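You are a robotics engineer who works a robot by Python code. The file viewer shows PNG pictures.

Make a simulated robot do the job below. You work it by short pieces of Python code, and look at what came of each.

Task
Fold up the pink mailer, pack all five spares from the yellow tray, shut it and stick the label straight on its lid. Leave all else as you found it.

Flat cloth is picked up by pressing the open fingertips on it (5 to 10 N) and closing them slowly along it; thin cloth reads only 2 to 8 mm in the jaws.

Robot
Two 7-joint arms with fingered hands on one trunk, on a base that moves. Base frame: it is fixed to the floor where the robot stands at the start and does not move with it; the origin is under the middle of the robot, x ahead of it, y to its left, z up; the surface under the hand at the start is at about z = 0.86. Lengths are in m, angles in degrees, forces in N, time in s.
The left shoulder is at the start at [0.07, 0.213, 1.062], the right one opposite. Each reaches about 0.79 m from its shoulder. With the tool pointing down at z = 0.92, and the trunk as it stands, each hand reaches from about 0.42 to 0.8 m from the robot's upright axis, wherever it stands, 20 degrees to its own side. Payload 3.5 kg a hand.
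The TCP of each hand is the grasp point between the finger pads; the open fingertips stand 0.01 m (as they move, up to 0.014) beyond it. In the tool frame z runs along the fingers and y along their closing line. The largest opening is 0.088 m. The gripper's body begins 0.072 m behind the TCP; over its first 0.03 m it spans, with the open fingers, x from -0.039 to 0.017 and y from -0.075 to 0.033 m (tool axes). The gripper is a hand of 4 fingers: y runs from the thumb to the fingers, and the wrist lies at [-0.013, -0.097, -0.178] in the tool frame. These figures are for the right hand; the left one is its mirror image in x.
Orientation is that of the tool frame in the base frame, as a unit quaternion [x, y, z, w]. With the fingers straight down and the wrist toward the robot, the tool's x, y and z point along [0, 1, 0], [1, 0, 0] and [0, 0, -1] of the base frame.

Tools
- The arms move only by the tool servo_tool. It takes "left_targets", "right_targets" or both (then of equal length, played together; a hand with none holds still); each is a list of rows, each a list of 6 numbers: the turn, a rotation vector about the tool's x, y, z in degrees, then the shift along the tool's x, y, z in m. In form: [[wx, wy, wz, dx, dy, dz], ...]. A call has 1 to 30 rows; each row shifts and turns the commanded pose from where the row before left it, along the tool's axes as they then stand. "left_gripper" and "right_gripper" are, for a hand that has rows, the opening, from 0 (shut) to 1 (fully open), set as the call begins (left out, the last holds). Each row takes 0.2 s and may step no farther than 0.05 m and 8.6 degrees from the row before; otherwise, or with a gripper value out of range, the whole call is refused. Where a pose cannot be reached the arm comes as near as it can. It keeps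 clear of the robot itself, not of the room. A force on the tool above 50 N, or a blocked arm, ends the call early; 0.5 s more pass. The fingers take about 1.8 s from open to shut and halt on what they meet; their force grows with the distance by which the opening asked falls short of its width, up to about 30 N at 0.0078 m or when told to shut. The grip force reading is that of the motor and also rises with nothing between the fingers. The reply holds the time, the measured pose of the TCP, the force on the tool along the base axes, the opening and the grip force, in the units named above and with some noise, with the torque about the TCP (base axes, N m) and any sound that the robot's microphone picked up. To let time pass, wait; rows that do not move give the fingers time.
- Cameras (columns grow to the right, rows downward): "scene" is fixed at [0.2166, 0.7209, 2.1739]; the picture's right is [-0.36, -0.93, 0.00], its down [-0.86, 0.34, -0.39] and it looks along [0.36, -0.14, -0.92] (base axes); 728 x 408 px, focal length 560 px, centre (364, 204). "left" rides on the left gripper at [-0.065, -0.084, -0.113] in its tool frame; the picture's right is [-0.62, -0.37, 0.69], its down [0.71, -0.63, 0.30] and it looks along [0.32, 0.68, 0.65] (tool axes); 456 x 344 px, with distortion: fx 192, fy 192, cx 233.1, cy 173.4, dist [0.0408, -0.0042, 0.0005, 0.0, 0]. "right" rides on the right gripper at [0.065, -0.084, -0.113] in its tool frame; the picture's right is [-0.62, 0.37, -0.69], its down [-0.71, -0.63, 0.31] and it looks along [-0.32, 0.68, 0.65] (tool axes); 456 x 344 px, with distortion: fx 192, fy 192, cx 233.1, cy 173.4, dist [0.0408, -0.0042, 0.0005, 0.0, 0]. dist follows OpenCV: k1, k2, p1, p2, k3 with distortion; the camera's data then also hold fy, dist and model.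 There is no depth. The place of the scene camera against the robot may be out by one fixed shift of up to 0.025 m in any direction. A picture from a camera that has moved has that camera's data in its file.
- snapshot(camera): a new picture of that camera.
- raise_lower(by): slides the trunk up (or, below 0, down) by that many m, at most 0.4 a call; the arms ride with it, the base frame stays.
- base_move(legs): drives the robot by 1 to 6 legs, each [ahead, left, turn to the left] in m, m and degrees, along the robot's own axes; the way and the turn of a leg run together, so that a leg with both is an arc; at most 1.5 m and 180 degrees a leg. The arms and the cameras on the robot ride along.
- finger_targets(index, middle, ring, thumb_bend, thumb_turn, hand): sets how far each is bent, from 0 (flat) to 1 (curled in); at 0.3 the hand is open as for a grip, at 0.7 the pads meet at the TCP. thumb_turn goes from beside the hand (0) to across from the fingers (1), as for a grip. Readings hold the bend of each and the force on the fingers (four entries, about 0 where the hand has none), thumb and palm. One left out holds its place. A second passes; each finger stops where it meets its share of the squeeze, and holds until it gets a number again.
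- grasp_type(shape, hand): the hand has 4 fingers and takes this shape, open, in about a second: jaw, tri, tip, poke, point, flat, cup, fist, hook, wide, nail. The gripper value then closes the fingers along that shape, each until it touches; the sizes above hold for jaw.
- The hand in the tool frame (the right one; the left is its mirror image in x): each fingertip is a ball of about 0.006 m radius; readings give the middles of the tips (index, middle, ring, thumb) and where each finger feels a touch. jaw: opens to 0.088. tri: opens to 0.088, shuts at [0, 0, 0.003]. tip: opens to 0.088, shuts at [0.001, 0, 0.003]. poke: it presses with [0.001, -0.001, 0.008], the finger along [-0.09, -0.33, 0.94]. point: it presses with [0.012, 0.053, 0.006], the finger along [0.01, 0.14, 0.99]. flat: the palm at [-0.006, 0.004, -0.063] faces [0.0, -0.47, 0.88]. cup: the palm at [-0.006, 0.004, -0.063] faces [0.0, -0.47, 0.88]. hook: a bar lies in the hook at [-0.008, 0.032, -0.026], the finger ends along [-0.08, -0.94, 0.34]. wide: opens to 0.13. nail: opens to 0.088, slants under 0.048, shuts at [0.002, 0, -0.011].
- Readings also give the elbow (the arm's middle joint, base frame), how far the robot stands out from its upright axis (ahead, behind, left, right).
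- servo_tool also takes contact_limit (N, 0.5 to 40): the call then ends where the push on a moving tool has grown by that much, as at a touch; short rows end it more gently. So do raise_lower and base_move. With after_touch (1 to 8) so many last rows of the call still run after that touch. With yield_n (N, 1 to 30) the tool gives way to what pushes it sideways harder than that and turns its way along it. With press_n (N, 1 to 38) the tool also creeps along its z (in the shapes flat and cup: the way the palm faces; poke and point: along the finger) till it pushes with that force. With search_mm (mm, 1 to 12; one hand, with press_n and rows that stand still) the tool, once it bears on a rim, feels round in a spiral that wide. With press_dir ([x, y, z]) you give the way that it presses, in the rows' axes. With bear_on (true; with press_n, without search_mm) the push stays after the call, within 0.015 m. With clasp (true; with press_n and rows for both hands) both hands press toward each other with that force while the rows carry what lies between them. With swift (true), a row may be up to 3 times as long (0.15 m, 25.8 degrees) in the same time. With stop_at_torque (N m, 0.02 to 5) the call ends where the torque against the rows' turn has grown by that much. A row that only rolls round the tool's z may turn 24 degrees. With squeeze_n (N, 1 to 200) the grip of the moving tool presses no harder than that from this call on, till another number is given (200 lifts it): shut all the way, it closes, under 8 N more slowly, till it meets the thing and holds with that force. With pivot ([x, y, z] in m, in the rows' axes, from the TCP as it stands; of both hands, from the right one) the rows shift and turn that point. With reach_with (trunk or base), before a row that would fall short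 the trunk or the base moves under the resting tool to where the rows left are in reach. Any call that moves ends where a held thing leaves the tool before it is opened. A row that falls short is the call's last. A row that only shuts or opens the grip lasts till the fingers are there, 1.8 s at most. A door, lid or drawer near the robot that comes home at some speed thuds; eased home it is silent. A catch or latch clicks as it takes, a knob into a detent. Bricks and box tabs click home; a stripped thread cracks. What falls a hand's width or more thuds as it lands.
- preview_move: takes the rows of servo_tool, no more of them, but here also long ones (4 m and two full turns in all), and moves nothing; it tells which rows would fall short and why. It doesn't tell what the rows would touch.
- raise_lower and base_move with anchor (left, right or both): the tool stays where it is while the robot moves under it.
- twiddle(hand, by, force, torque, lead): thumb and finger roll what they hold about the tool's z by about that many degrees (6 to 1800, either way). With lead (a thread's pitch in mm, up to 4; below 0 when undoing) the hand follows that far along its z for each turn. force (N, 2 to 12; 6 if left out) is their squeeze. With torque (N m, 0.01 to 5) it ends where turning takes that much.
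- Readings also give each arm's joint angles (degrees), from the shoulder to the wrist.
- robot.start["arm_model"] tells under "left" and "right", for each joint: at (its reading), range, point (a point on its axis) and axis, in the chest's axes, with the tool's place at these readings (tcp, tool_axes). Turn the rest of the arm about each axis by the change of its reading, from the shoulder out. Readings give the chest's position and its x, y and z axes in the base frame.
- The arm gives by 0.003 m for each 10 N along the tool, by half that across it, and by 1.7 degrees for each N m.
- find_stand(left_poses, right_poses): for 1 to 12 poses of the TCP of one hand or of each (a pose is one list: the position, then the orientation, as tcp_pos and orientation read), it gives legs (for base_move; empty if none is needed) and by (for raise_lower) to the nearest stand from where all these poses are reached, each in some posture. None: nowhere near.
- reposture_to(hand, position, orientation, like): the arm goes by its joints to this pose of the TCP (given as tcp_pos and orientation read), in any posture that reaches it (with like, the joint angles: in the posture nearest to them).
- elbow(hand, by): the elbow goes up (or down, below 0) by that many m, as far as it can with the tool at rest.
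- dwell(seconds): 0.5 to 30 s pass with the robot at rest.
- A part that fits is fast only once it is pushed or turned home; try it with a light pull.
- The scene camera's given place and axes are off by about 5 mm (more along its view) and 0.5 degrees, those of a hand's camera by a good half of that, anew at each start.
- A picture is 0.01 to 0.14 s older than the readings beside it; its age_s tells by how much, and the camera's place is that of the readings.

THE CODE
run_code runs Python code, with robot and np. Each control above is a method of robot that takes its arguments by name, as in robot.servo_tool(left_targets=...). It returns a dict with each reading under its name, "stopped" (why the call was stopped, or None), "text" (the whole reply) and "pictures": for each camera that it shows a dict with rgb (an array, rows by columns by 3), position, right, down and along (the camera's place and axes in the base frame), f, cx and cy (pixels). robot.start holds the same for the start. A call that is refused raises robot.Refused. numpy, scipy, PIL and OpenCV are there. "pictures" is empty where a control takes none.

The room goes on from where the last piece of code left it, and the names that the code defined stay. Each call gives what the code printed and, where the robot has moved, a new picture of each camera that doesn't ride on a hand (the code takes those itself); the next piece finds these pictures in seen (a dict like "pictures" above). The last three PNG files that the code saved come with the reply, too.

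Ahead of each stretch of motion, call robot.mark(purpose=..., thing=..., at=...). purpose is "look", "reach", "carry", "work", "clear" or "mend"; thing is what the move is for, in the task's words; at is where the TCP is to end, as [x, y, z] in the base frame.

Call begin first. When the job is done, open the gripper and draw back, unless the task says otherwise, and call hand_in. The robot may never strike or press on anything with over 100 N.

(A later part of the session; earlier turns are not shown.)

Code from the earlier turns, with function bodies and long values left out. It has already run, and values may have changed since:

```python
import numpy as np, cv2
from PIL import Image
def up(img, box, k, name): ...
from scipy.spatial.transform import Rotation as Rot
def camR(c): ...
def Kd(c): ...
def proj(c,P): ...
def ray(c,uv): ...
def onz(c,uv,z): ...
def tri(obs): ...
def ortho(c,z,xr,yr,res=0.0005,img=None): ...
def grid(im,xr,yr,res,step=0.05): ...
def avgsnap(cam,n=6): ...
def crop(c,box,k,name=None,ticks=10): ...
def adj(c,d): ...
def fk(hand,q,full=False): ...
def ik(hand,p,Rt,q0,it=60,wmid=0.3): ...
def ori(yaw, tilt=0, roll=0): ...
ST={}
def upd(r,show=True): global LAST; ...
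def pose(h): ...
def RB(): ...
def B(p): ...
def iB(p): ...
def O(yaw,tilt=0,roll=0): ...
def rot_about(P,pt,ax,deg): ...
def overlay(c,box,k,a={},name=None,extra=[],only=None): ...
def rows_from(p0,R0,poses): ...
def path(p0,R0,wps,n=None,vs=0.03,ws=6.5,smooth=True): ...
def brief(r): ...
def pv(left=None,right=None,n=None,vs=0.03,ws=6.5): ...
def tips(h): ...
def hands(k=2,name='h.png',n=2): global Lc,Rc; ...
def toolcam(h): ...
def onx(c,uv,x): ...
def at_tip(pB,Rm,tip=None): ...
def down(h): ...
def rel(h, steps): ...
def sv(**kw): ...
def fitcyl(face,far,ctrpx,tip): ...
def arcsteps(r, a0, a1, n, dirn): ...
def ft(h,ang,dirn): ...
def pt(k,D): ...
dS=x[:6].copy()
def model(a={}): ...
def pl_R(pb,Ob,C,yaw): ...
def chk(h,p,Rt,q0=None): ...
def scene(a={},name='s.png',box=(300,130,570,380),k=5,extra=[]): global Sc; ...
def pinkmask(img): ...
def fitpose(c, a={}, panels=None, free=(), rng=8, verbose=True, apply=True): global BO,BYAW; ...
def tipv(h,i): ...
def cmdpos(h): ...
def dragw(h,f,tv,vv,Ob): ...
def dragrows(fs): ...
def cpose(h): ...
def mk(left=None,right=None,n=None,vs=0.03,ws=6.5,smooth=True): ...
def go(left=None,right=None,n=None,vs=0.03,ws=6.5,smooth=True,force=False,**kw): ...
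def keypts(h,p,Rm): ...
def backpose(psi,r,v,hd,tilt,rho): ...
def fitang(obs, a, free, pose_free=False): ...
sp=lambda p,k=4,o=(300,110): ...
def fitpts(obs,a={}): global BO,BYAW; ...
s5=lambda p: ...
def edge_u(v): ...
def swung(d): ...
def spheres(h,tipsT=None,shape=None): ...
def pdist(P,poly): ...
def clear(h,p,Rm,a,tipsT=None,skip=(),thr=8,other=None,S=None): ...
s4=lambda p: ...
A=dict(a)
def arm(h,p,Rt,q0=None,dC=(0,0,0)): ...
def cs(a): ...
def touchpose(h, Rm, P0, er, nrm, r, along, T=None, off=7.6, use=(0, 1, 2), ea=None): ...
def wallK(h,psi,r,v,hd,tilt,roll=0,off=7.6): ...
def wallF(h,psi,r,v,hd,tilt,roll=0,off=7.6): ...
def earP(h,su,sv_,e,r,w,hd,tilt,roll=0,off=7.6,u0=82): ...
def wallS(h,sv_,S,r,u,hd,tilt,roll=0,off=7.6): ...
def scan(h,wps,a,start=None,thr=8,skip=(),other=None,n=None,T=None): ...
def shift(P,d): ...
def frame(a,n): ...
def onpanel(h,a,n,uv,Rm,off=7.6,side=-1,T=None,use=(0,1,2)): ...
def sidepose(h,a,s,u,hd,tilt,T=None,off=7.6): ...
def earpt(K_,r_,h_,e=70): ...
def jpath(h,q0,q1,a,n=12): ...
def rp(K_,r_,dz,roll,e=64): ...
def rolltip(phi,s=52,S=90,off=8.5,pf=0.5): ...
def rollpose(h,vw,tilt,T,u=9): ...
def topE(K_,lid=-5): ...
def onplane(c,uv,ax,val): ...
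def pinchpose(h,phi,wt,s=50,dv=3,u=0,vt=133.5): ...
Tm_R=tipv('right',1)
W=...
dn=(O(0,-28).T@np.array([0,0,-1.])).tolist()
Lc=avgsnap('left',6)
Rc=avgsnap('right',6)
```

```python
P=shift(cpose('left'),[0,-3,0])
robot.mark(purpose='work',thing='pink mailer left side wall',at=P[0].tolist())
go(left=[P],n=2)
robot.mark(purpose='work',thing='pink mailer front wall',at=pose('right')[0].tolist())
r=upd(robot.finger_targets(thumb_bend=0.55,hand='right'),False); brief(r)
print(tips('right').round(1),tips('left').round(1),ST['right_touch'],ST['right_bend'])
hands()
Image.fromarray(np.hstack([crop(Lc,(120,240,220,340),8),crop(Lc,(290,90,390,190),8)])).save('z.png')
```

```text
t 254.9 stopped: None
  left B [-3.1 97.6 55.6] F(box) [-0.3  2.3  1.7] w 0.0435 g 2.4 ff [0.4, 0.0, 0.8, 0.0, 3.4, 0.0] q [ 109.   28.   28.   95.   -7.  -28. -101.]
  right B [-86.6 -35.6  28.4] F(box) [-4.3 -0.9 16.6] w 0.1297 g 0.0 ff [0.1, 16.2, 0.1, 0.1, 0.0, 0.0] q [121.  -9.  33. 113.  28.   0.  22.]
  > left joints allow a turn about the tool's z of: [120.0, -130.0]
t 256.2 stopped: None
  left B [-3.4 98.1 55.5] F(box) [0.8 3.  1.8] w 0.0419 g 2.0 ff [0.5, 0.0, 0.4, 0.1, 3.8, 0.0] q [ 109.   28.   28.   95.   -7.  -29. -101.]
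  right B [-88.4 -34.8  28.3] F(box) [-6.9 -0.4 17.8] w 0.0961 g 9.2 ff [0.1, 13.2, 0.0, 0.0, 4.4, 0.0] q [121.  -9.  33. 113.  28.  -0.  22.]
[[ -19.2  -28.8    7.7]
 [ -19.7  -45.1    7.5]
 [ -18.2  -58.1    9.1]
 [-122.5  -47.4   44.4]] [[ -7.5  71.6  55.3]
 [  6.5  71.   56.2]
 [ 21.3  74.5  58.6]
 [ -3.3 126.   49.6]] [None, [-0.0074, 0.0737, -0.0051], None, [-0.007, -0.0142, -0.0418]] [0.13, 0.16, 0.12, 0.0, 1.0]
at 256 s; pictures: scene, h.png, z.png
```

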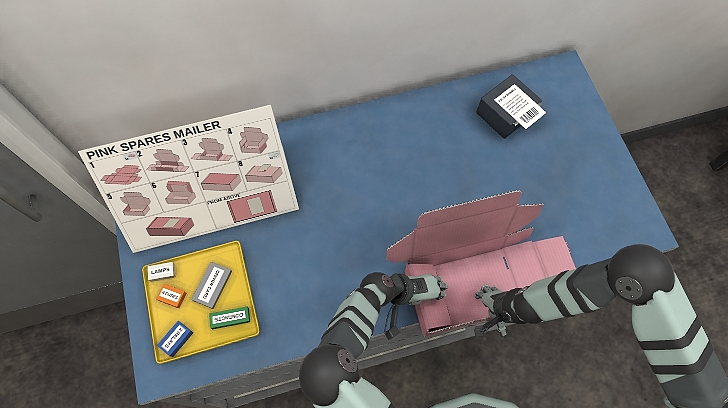

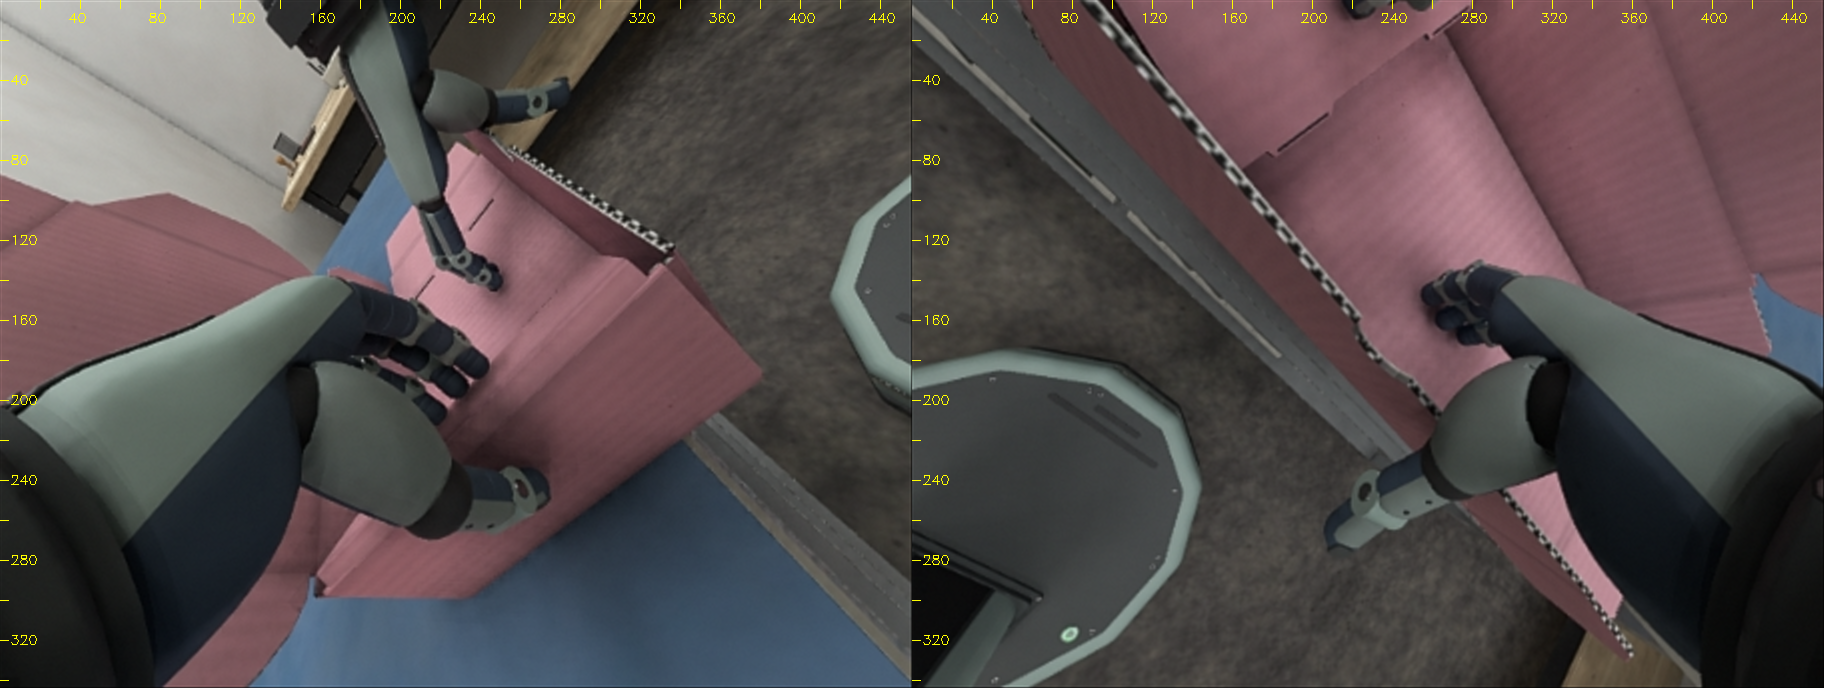

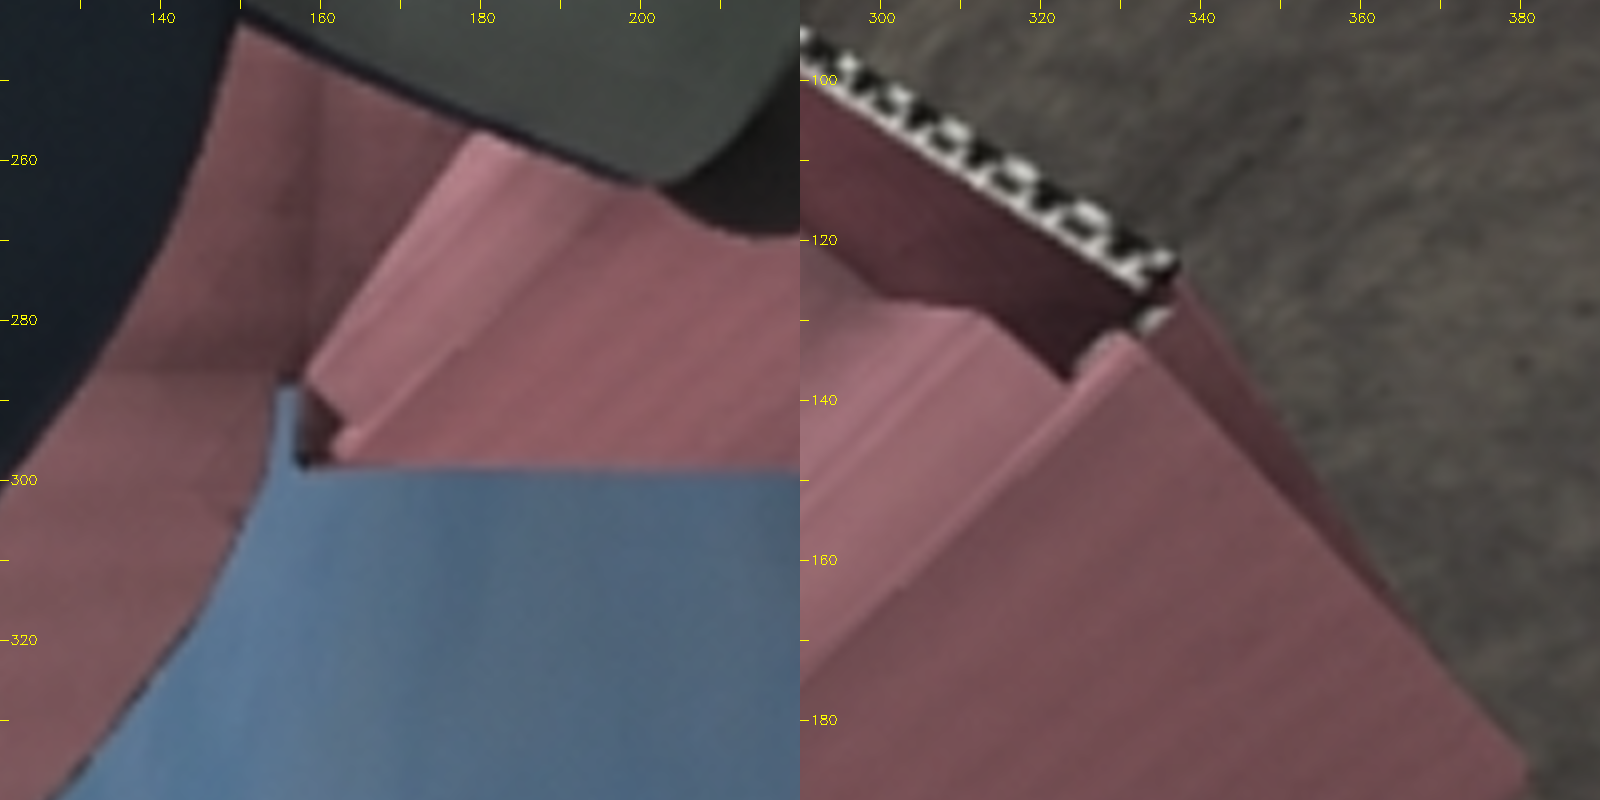

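```python
robot.mark(purpose='work',thing='pink mailer left inner wall',at=pose('left')[0].tolist())
r=upd(robot.finger_targets(index=0.78,middle=0.78,ring=0.78,hand='left'),False); brief(r)
print(tips('left').round(1),ST['left_touch'],ST['left_bend'])
hands()
Image.fromarray(np.hstack([crop(Lc,(120,240,220,340),8),crop(Lc,(290,90,390,190),8)])).save('z.png')
```

```text
t 257.6 stopped: None
  left B [-1.5 97.3 55.5] F(box) [-0.2 -1.1  2.8] w 0.0245 g 5.3 ff [0.0, 5.3, 0.0, 0.0, 4.7, 0.0] q [ 109.   28.   29.   95.   -7.  -29. -101.]
  right B [-88.8 -35.2  27.3] F(box) [-5.5 -0.3 15.3] w 0.0922 g 7.7 ff [0.0, 15.6, 0.0, 0.0, 0.3, 0.0] q [120.  -9.  33. 113.  28.   0.  22.]
[[ -7.6  90.8  55.9]
 [  6.5  99.5  63.7]
 [ 22.8  85.2  56.5]
 [ -1.  128.8  48.4]] [None, [0.0077, -0.0067, -0.0041], None, [0.0006, -0.0273, 0.0029]] [0.71, 0.77, 0.64, 0.52, 1.0]
at 258 s; pictures: scene, h.png, z.png
```

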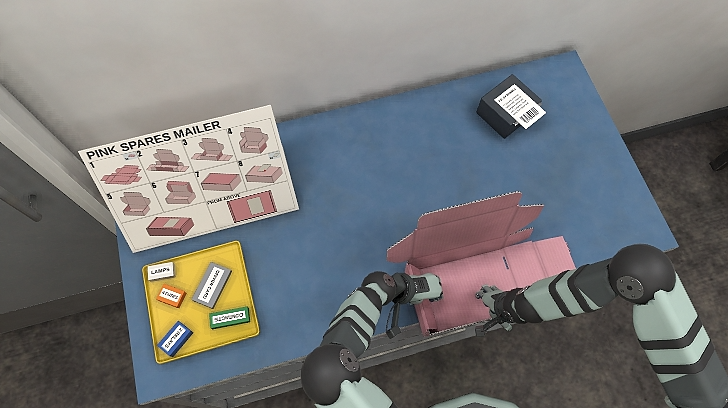

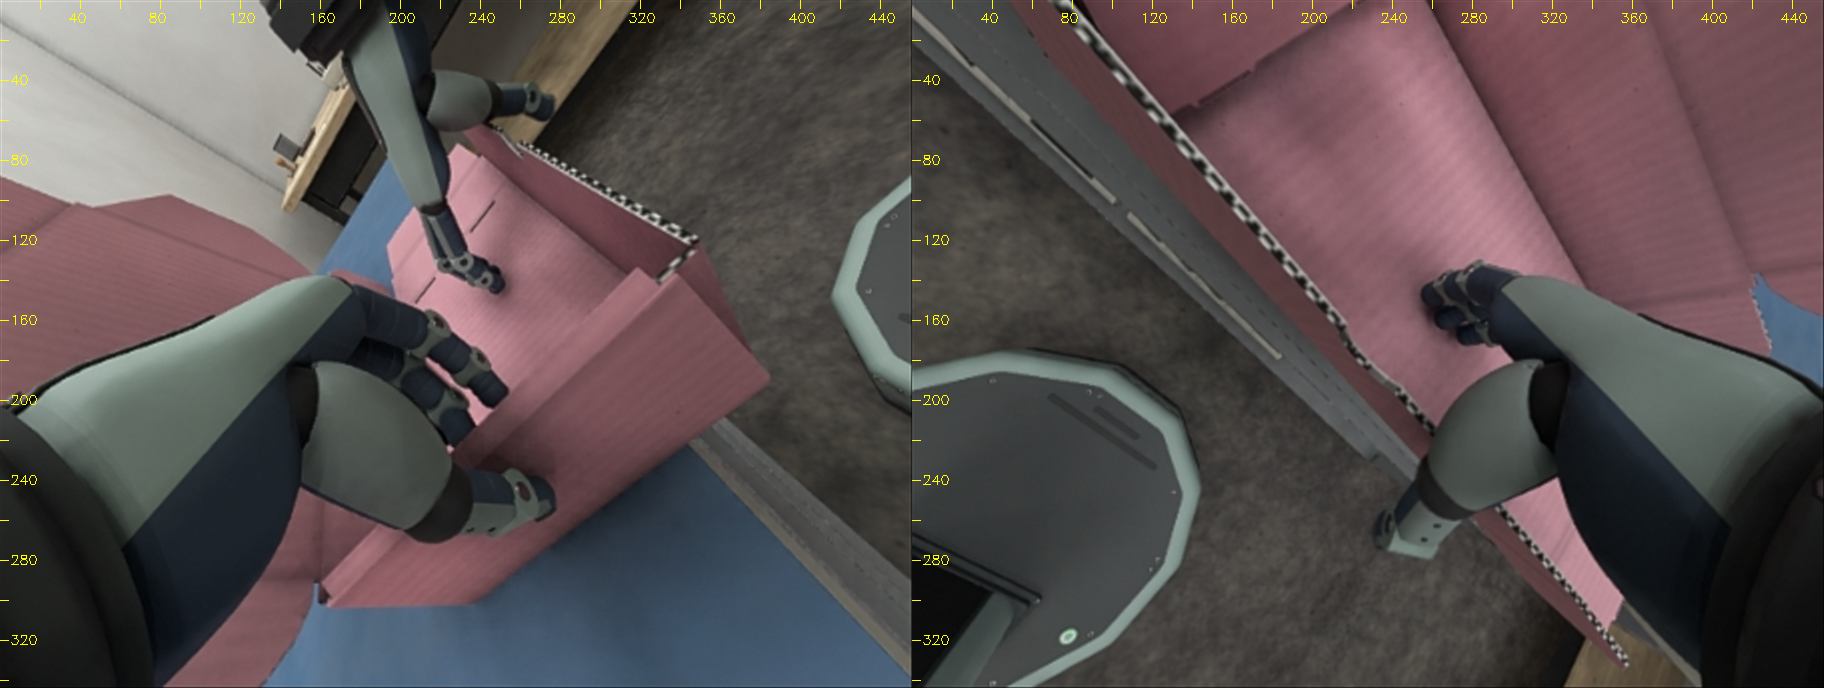

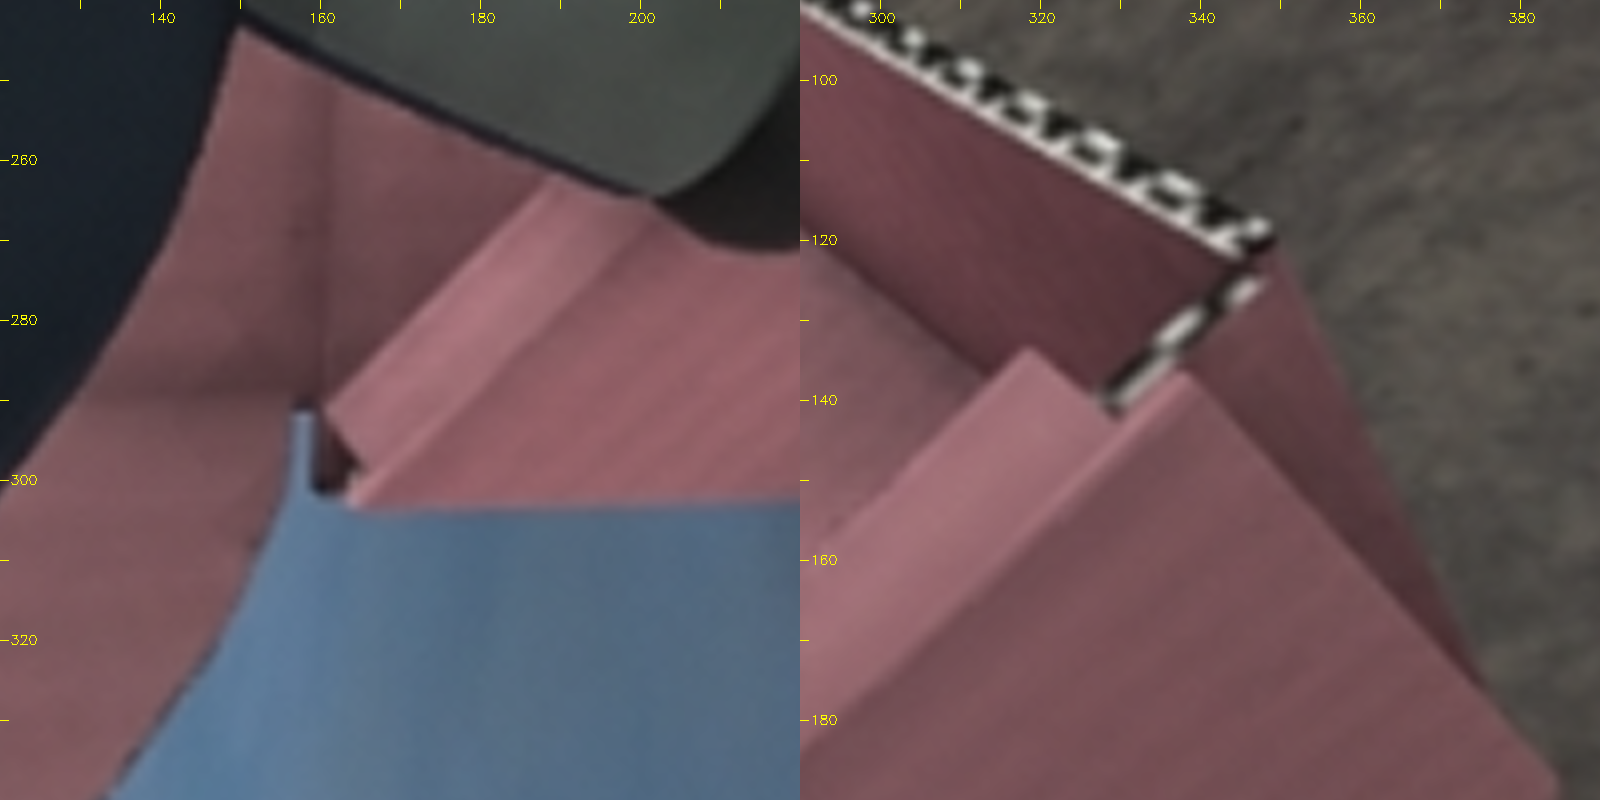

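```python
print(LAST['text'])
print(tips('right').round(1))
p,Rm=pose('right')
for t in ST['right_touch']:
    if t: print(iB(p+Rm@np.array(t)).round(1))
Lc=avgsnap('left',6); Rc=avgsnap('right',6)
Image.fromarray(np.hstack([crop(Lc,(180,10,300,130),7),crop(Rc,(200,160,340,300),6)])).save('z.png')
print('F corner',np.round(onplane(Lc,(348,121),2,73),1),'S corner',np.round(onplane(Lc,(337,136.5),2,77),1),'K corner',np.round(onplane(Lc,(159.5,301),2,75),1),'S rear',np.round(onplane(Lc,(163.5,303),2,77),1))
for uv in [(144,53),(170,35)]: 
    o=iB(Rc['position']); d=ray(Rc,uv)[0]@RB(); print(o.round(1),d.round(3),[ (o+d*(w_-o[2])/d[2]).round(0).tolist() for w_ in (10,20,30)])
```

```text
time: 257.6
left_tcp_pos: [0.4233, 0.4694, 0.9185]
left_orientation: [0.997, -0.054, -0.003, 0.061]
left_ft_force: [-0.3, -1.1, 2.8]
left_mean force: [0.96, 1.22, 1.57]
left_wrist_torque: [0.08, -0.05, -0.04]
left_width: 0.0245
left_grip_force: 5.3
left_shape: fingers
left_bend: [0.71, 0.77, 0.64, 0.52, 1.0]
left_finger forces: [0.0, 5.3, 0.0, 0.0, 4.7, 0.0]
left_fingertips: [[-0.0063, 0.0064, 0.0004], [0.008, -0.001, -0.0084], [0.024, 0.0127, 0.0006], [0.0011, -0.0321, 0.0032]]
left_touch: [-, [0.0077, -0.0067, -0.0041], -, [0.0006, -0.0273, 0.0029]]
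left_joint angles: [109.4, 28.2, 28.6, 94.6, -7.2, -28.6, -100.8]
left_elbow: [0.3018, 0.7244, 1.2975]
right_tcp_pos: [0.3196, 0.3492, 0.8903]
right_orientation: [0.731, 0.643, -0.152, -0.171]
right_ft_force: [-5.5, 0.4, 15.3]
right_mean force: [-6.23, 0.84, 16.78]
right_wrist_torque: [-0.23, -0.92, -0.06]
right_width: 0.0922
right_grip_force: 7.7
right_shape: fingers
right_bend: [0.13, 0.16, 0.12, 0.33, 1.0]
right_finger forces: [0.0, 15.6, 0.0, 0.0, 0.3, 0.0]
right_fingertips: [[0.0059, 0.0711, -0.0123], [-0.0089, 0.069, -0.0109], [-0.0234, 0.0714, -0.0138], [-0.0233, -0.0317, -0.0002]]
right_touch: [-, [-0.0088, 0.0735, -0.0047], -, -]
right_joint angles: [120.5, -8.8, 32.7, 112.6, 28.1, 0.1, 22.1]
right_elbow: [0.2603, 0.2376, 1.3623]
trunk travel left (down, up): [-0.797, 0.043]
robot x, y, heading: [-0.0549, 0.4205, -5.3]
stands out: [0.529, 0.265, 0.416, 0.272]
chest position: [-0.0551, 0.4194, 1.2334]
chest axes: [[0.9955, -0.0947, -0.0005], [0.0947, 0.9955, -0.0008], [0.0006, 0.0008, 1.0]]
[[ -19.7  -29.2    6.6]
 [ -22.2  -44.1    6.3]
 [ -18.7  -58.5    7.9]
 [-117.1  -58.6   41.7]]
[-20.9 -44.   -1.2]
F corner [-88.6 118.9  73. ] S corner [-79.7 124.5  77. ] K corner [ 91.8 118.4  75. ] S rear [ 81.8 124.3  77. ]
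[-113.1   29.8  167.7] [ 0.366  0.313 -0.876] [[-47.0, 86.0, 10.0], [-51.0, 83.0, 20.0], [-56.0, 79.0, 30.0]]
[-113.1   29.8  167.7] [ 0.482  0.298 -0.824] [[-21.0, 87.0, 10.0], [-27.0, 83.0, 20.0], [-33.0, 80.0, 30.0]]
at 258 s; pictures: z.png
```

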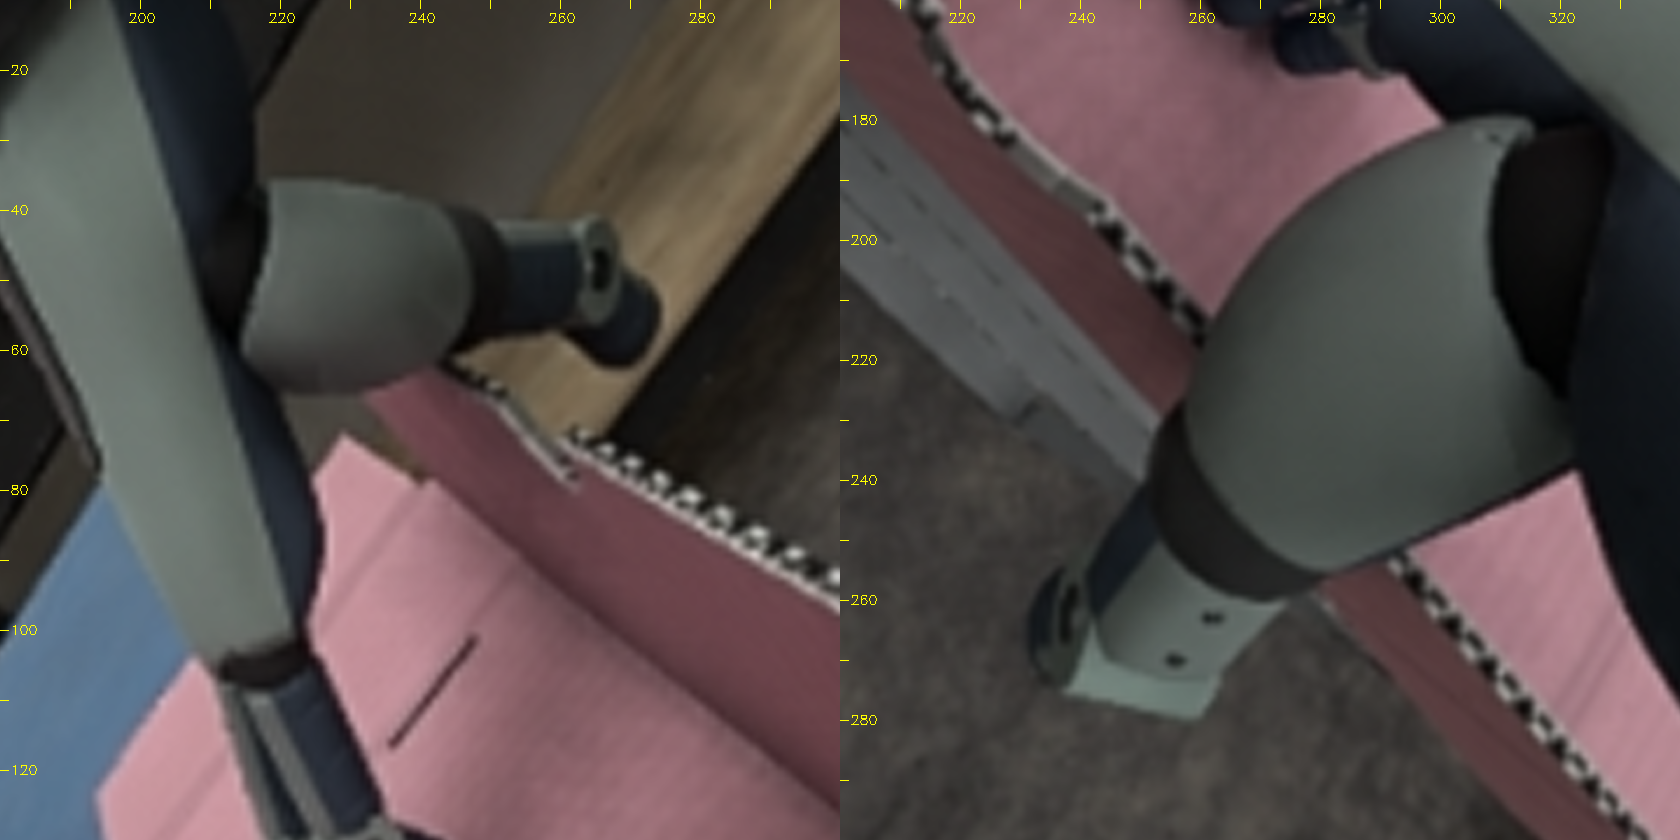

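```python
r=robot.snapshot(camera='left'); print([k for k in r]); print(r['text'][:1500])
```

```text
['stopped', 'text', 'taken', 'pictures']
taken
at 258 s; pictures: none, as the robot has not moved
```

```python
pc,Rm=cpose('right'); Tm=tipv('right',1)
tipc=iB(pc+Rm@Tm); print(tipc.round(1))
P=at_tip(tipc,Rm@Rot.from_euler('x',7,degrees=True).as_matrix(),Tm)
print(np.round(P[1]-O(0,-35),2))
robot.mark(purpose='work',thing='pink mailer front wall',at=P[0].tolist())
go(right=[P],n=3)
r=upd(robot.finger_targets(thumb_bend=0.55,hand='right'),False); brief(r)
print(tips('right').round(1),ST['right_touch'],ST['right_bend'],ST['right_fingertips'][3]); print(tips('left').round(1),ST['left_bend'])
hands()
Image.fromarray(np.hstack([crop(Lc,(120,240,220,340),8),crop(Lc,(290,90,390,190),8)])).save('z.png')
```

```text
[-20.4 -46.3   1.2]
[[-0.    0.02  0.02]
 [ 0.   -0.   -0.01]
 [-0.    0.02 -0.02]]
t 259.1 stopped: None
  left B [-1.1 94.  55.3] F(box) [ 0.7 -5.3  3. ] w 0.0261 g 8.3 ff [0.0, 10.4, 0.0, 0.1, 6.0, 0.1] q [ 110.   28.   29.   95.   -7.  -29. -101.]
  right B [-84.  -34.7  35.3] F(box) [-3.3  0.1 16.8] w 0.09 g 8.8 ff [0.1, 17.3, 0.0, 0.0, 0.0, 0.1] q [120.  -7.  32. 107.  26. -11.  18.]
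  > right joints allow a turn about the tool's z of: [40.0, -130.0]
t 260.0 stopped: None
  left B [-1.1 94.  55.3] F(box) [ 0.7 -4.   1.5] w 0.0261 g 8.0 ff [0.0, 10.3, 0.1, 0.0, 5.8, 0.1] q [ 110.   28.   29.   95.   -7.  -29. -101.]
  right B [-83.9 -35.   35.3] F(box) [-3.7  0.  17.8] w 0.0865 g 9.0 ff [0.0, 17.3, 0.1, 0.0, 0.1, 0.0] q [120.  -7.  32. 107.  26. -11.  18.]
[[ -17.7  -29.1    6.5]
 [ -20.2  -43.9    6.5]
 [ -16.6  -58.4    7.7]
 [-105.1  -58.7   51. ]] [None, [-0.0075, 0.0742, -0.0051], None, None] [0.13, 0.16, 0.12, 0.33, 1.0] [-0.0237, -0.0263, -0.0014]
[[ -7.3  87.5  55.7]
 [  5.9 100.   62. ]
 [ 23.   81.6  56.3]
 [ -0.8 127.1  48.4]] [0.71, 0.77, 0.64, 0.52, 1.0]
at 260 s; pictures: scene, h.png, z.png
```

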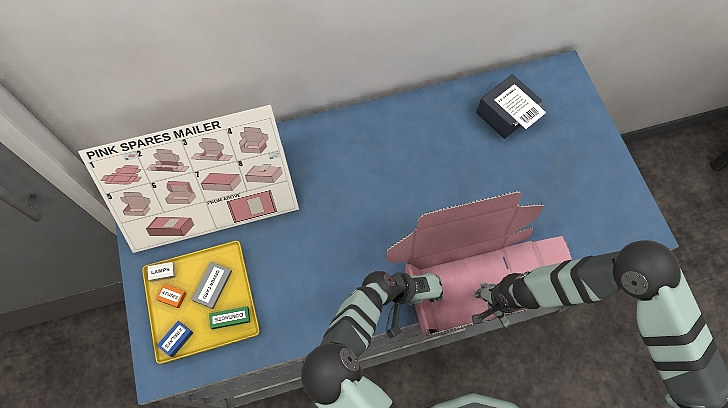

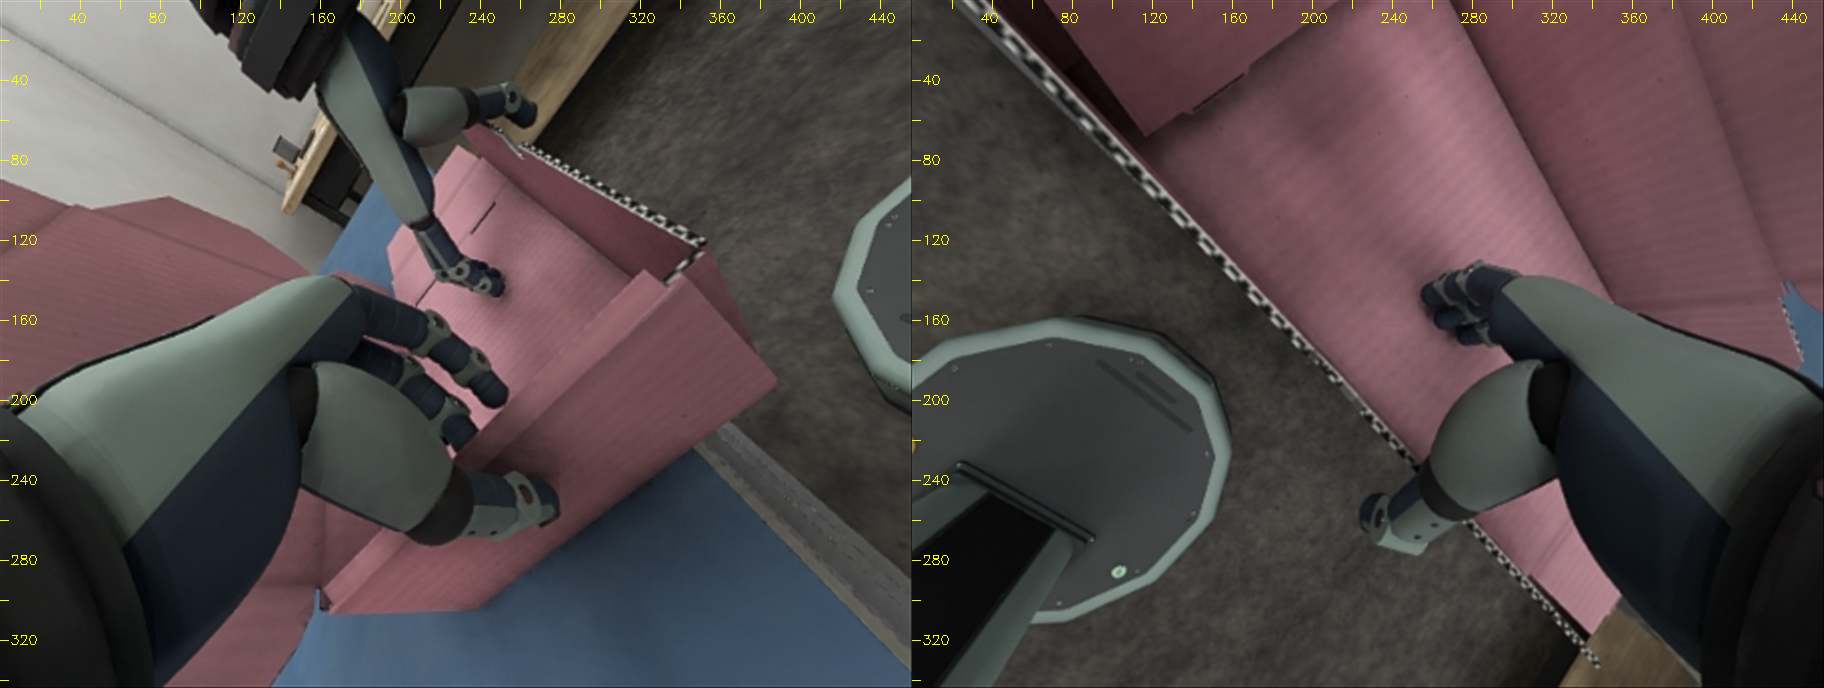

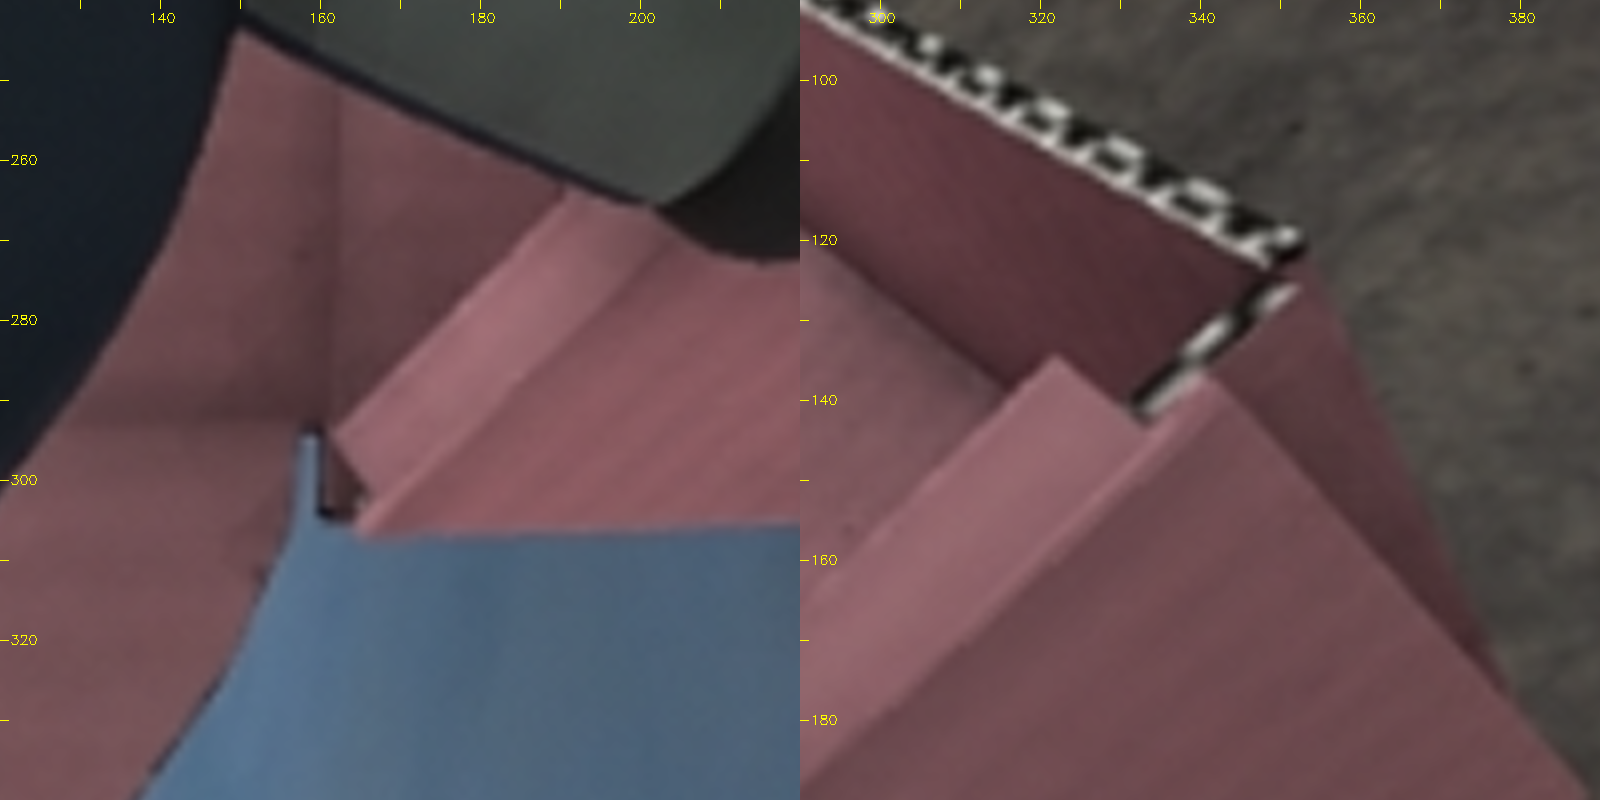

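```python
print('rear spine edge',onplane(Lc,(166,302),0,78.5).round(1),onplane(Lc,(161,293.5),0,78.5).round(1),'S rear top',onplane(Lc,(164.5,306.5),0,81.2).round(1))
r=upd(robot.finger_targets(thumb_bend=0.63,hand='right'),False); brief(r)
print(tips('right').round(1),ST['right_touch'],ST['right_bend'],ST['right_fingertips'][3]); print(tips('left').round(1),ST['left_bend'])
hands()
Image.fromarray(np.hstack([crop(Lc,(120,240,220,340),8),crop(Lc,(290,90,390,190),8)])).save('z.png')
```

```text
rear spine edge [ 78.5 126.   76.1] [ 78.5 120.3  80.1] S rear top [ 81.2 127.7  75.8]
t 260.9 stopped: None
  left B [-1.2 94.1 55.3] F(box) [ 0.8 -4.1  2.6] w 0.0261 g 7.5 ff [0.0, 9.9, 0.0, 0.0, 5.9, 0.0] q [ 109.   28.   29.   94.   -7.  -29. -101.]
  right B [-84.2 -33.5  35.9] F(box) [-4.7 -0.  18.3] w 0.0826 g 9.6 ff [0.0, 14.6, 0.1, 0.0, 4.4, 0.0] q [120.  -7.  32. 108.  26. -11.  18.]
[[ -18.1  -27.7    6.9]
 [ -19.1  -43.2    5.8]
 [ -17.   -57.     8.1]
 [-101.7  -55.5   49.3]] [None, [-0.008, 0.0743, -0.0053], None, [-0.0134, -0.0212, -0.029]] [0.13, 0.15, 0.12, 0.33, 1.0] [-0.022, -0.022, -0.0014]
[[ -7.4  87.6  55.7]
 [  5.9 100.1  62. ]
 [ 23.   81.7  56.3]
 [ -0.8 127.2  48.4]] [0.71, 0.77, 0.64, 0.52, 1.0]
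at 261 s; pictures: scene, h.png, z.png
```

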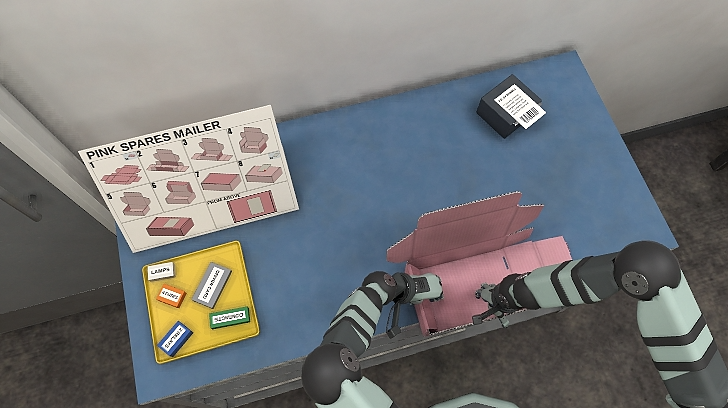

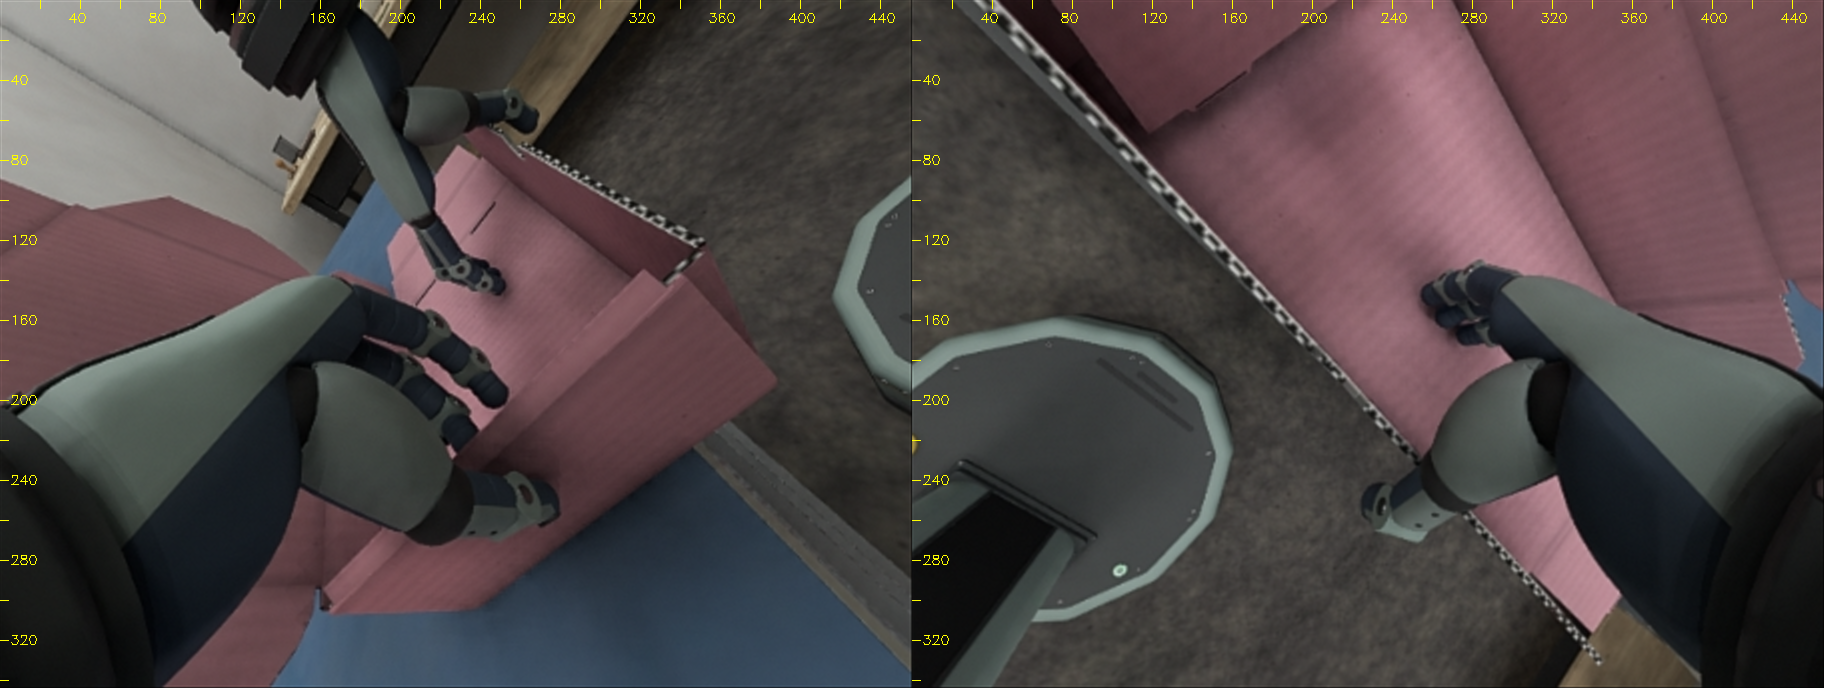

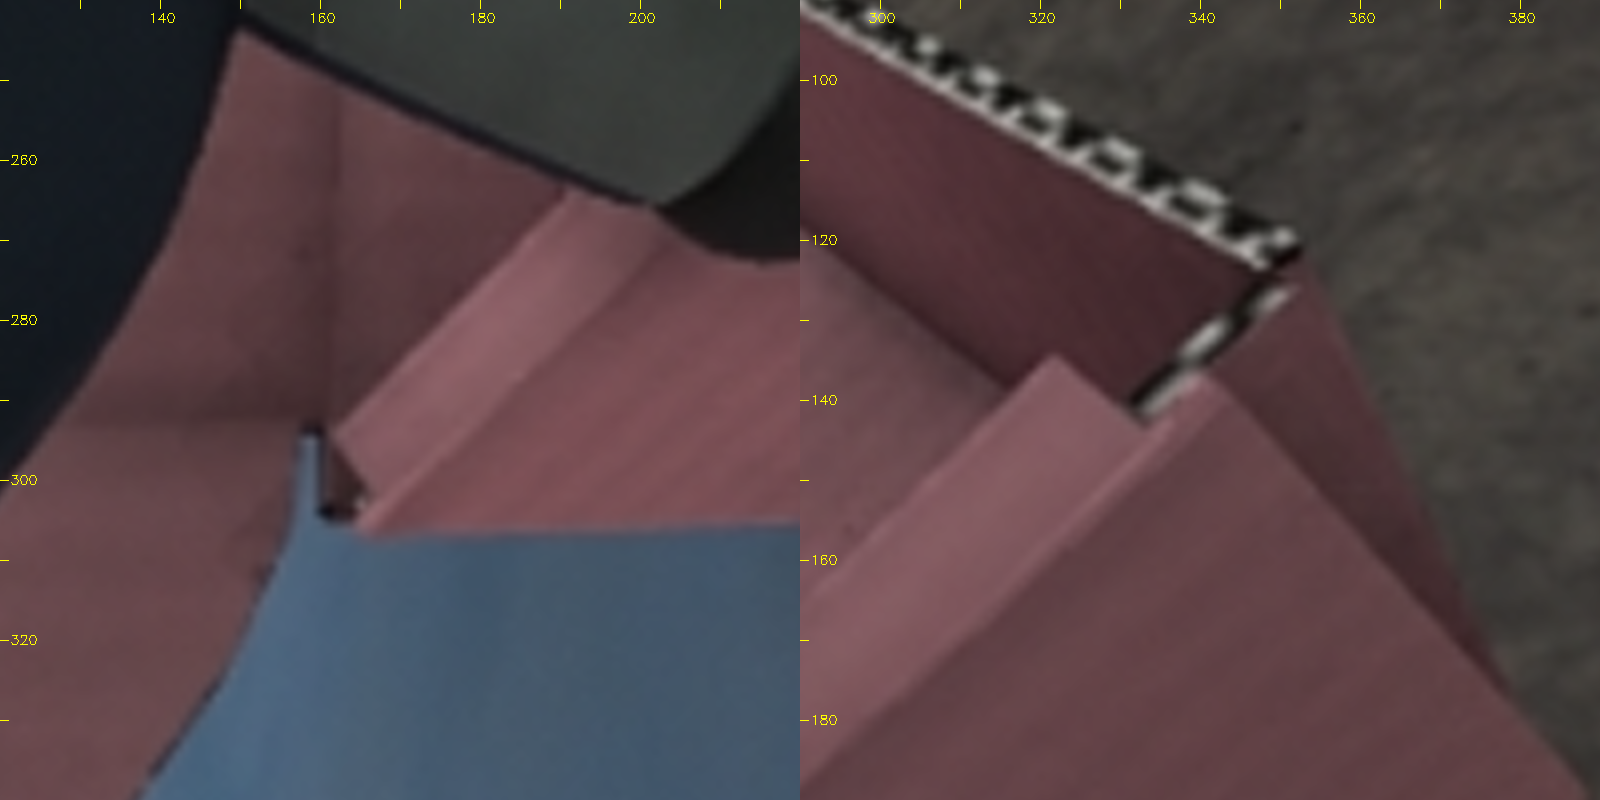

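```python
Lc=avgsnap('left',10); Rc=avgsnap('right',10)
def gam(im,g=0.5): return (255*(im/255.)**g).astype(np.uint8)
Image.fromarray(gam(crop(Rc,(0,0,290,130),6))).save('z.png')
A.update(K=85.5,lid=-3,F=83,SL=88.5,pL=55,IL=92,eKL=90,eFL=90)
Image.fromarray(gam(overlay(Rc,(0,0,290,130),6,A))).save('o.png')
Sc=adj(avgsnap('scene',10),dS); Image.fromarray(np.hstack([gam(crop(Sc,(395,250,465,345),10)),gam(overlay(Sc,(395,250,465,345),10,A))])).save('s.png')
```

```text
at 261 s; pictures: z.png, o.png, s.png
```

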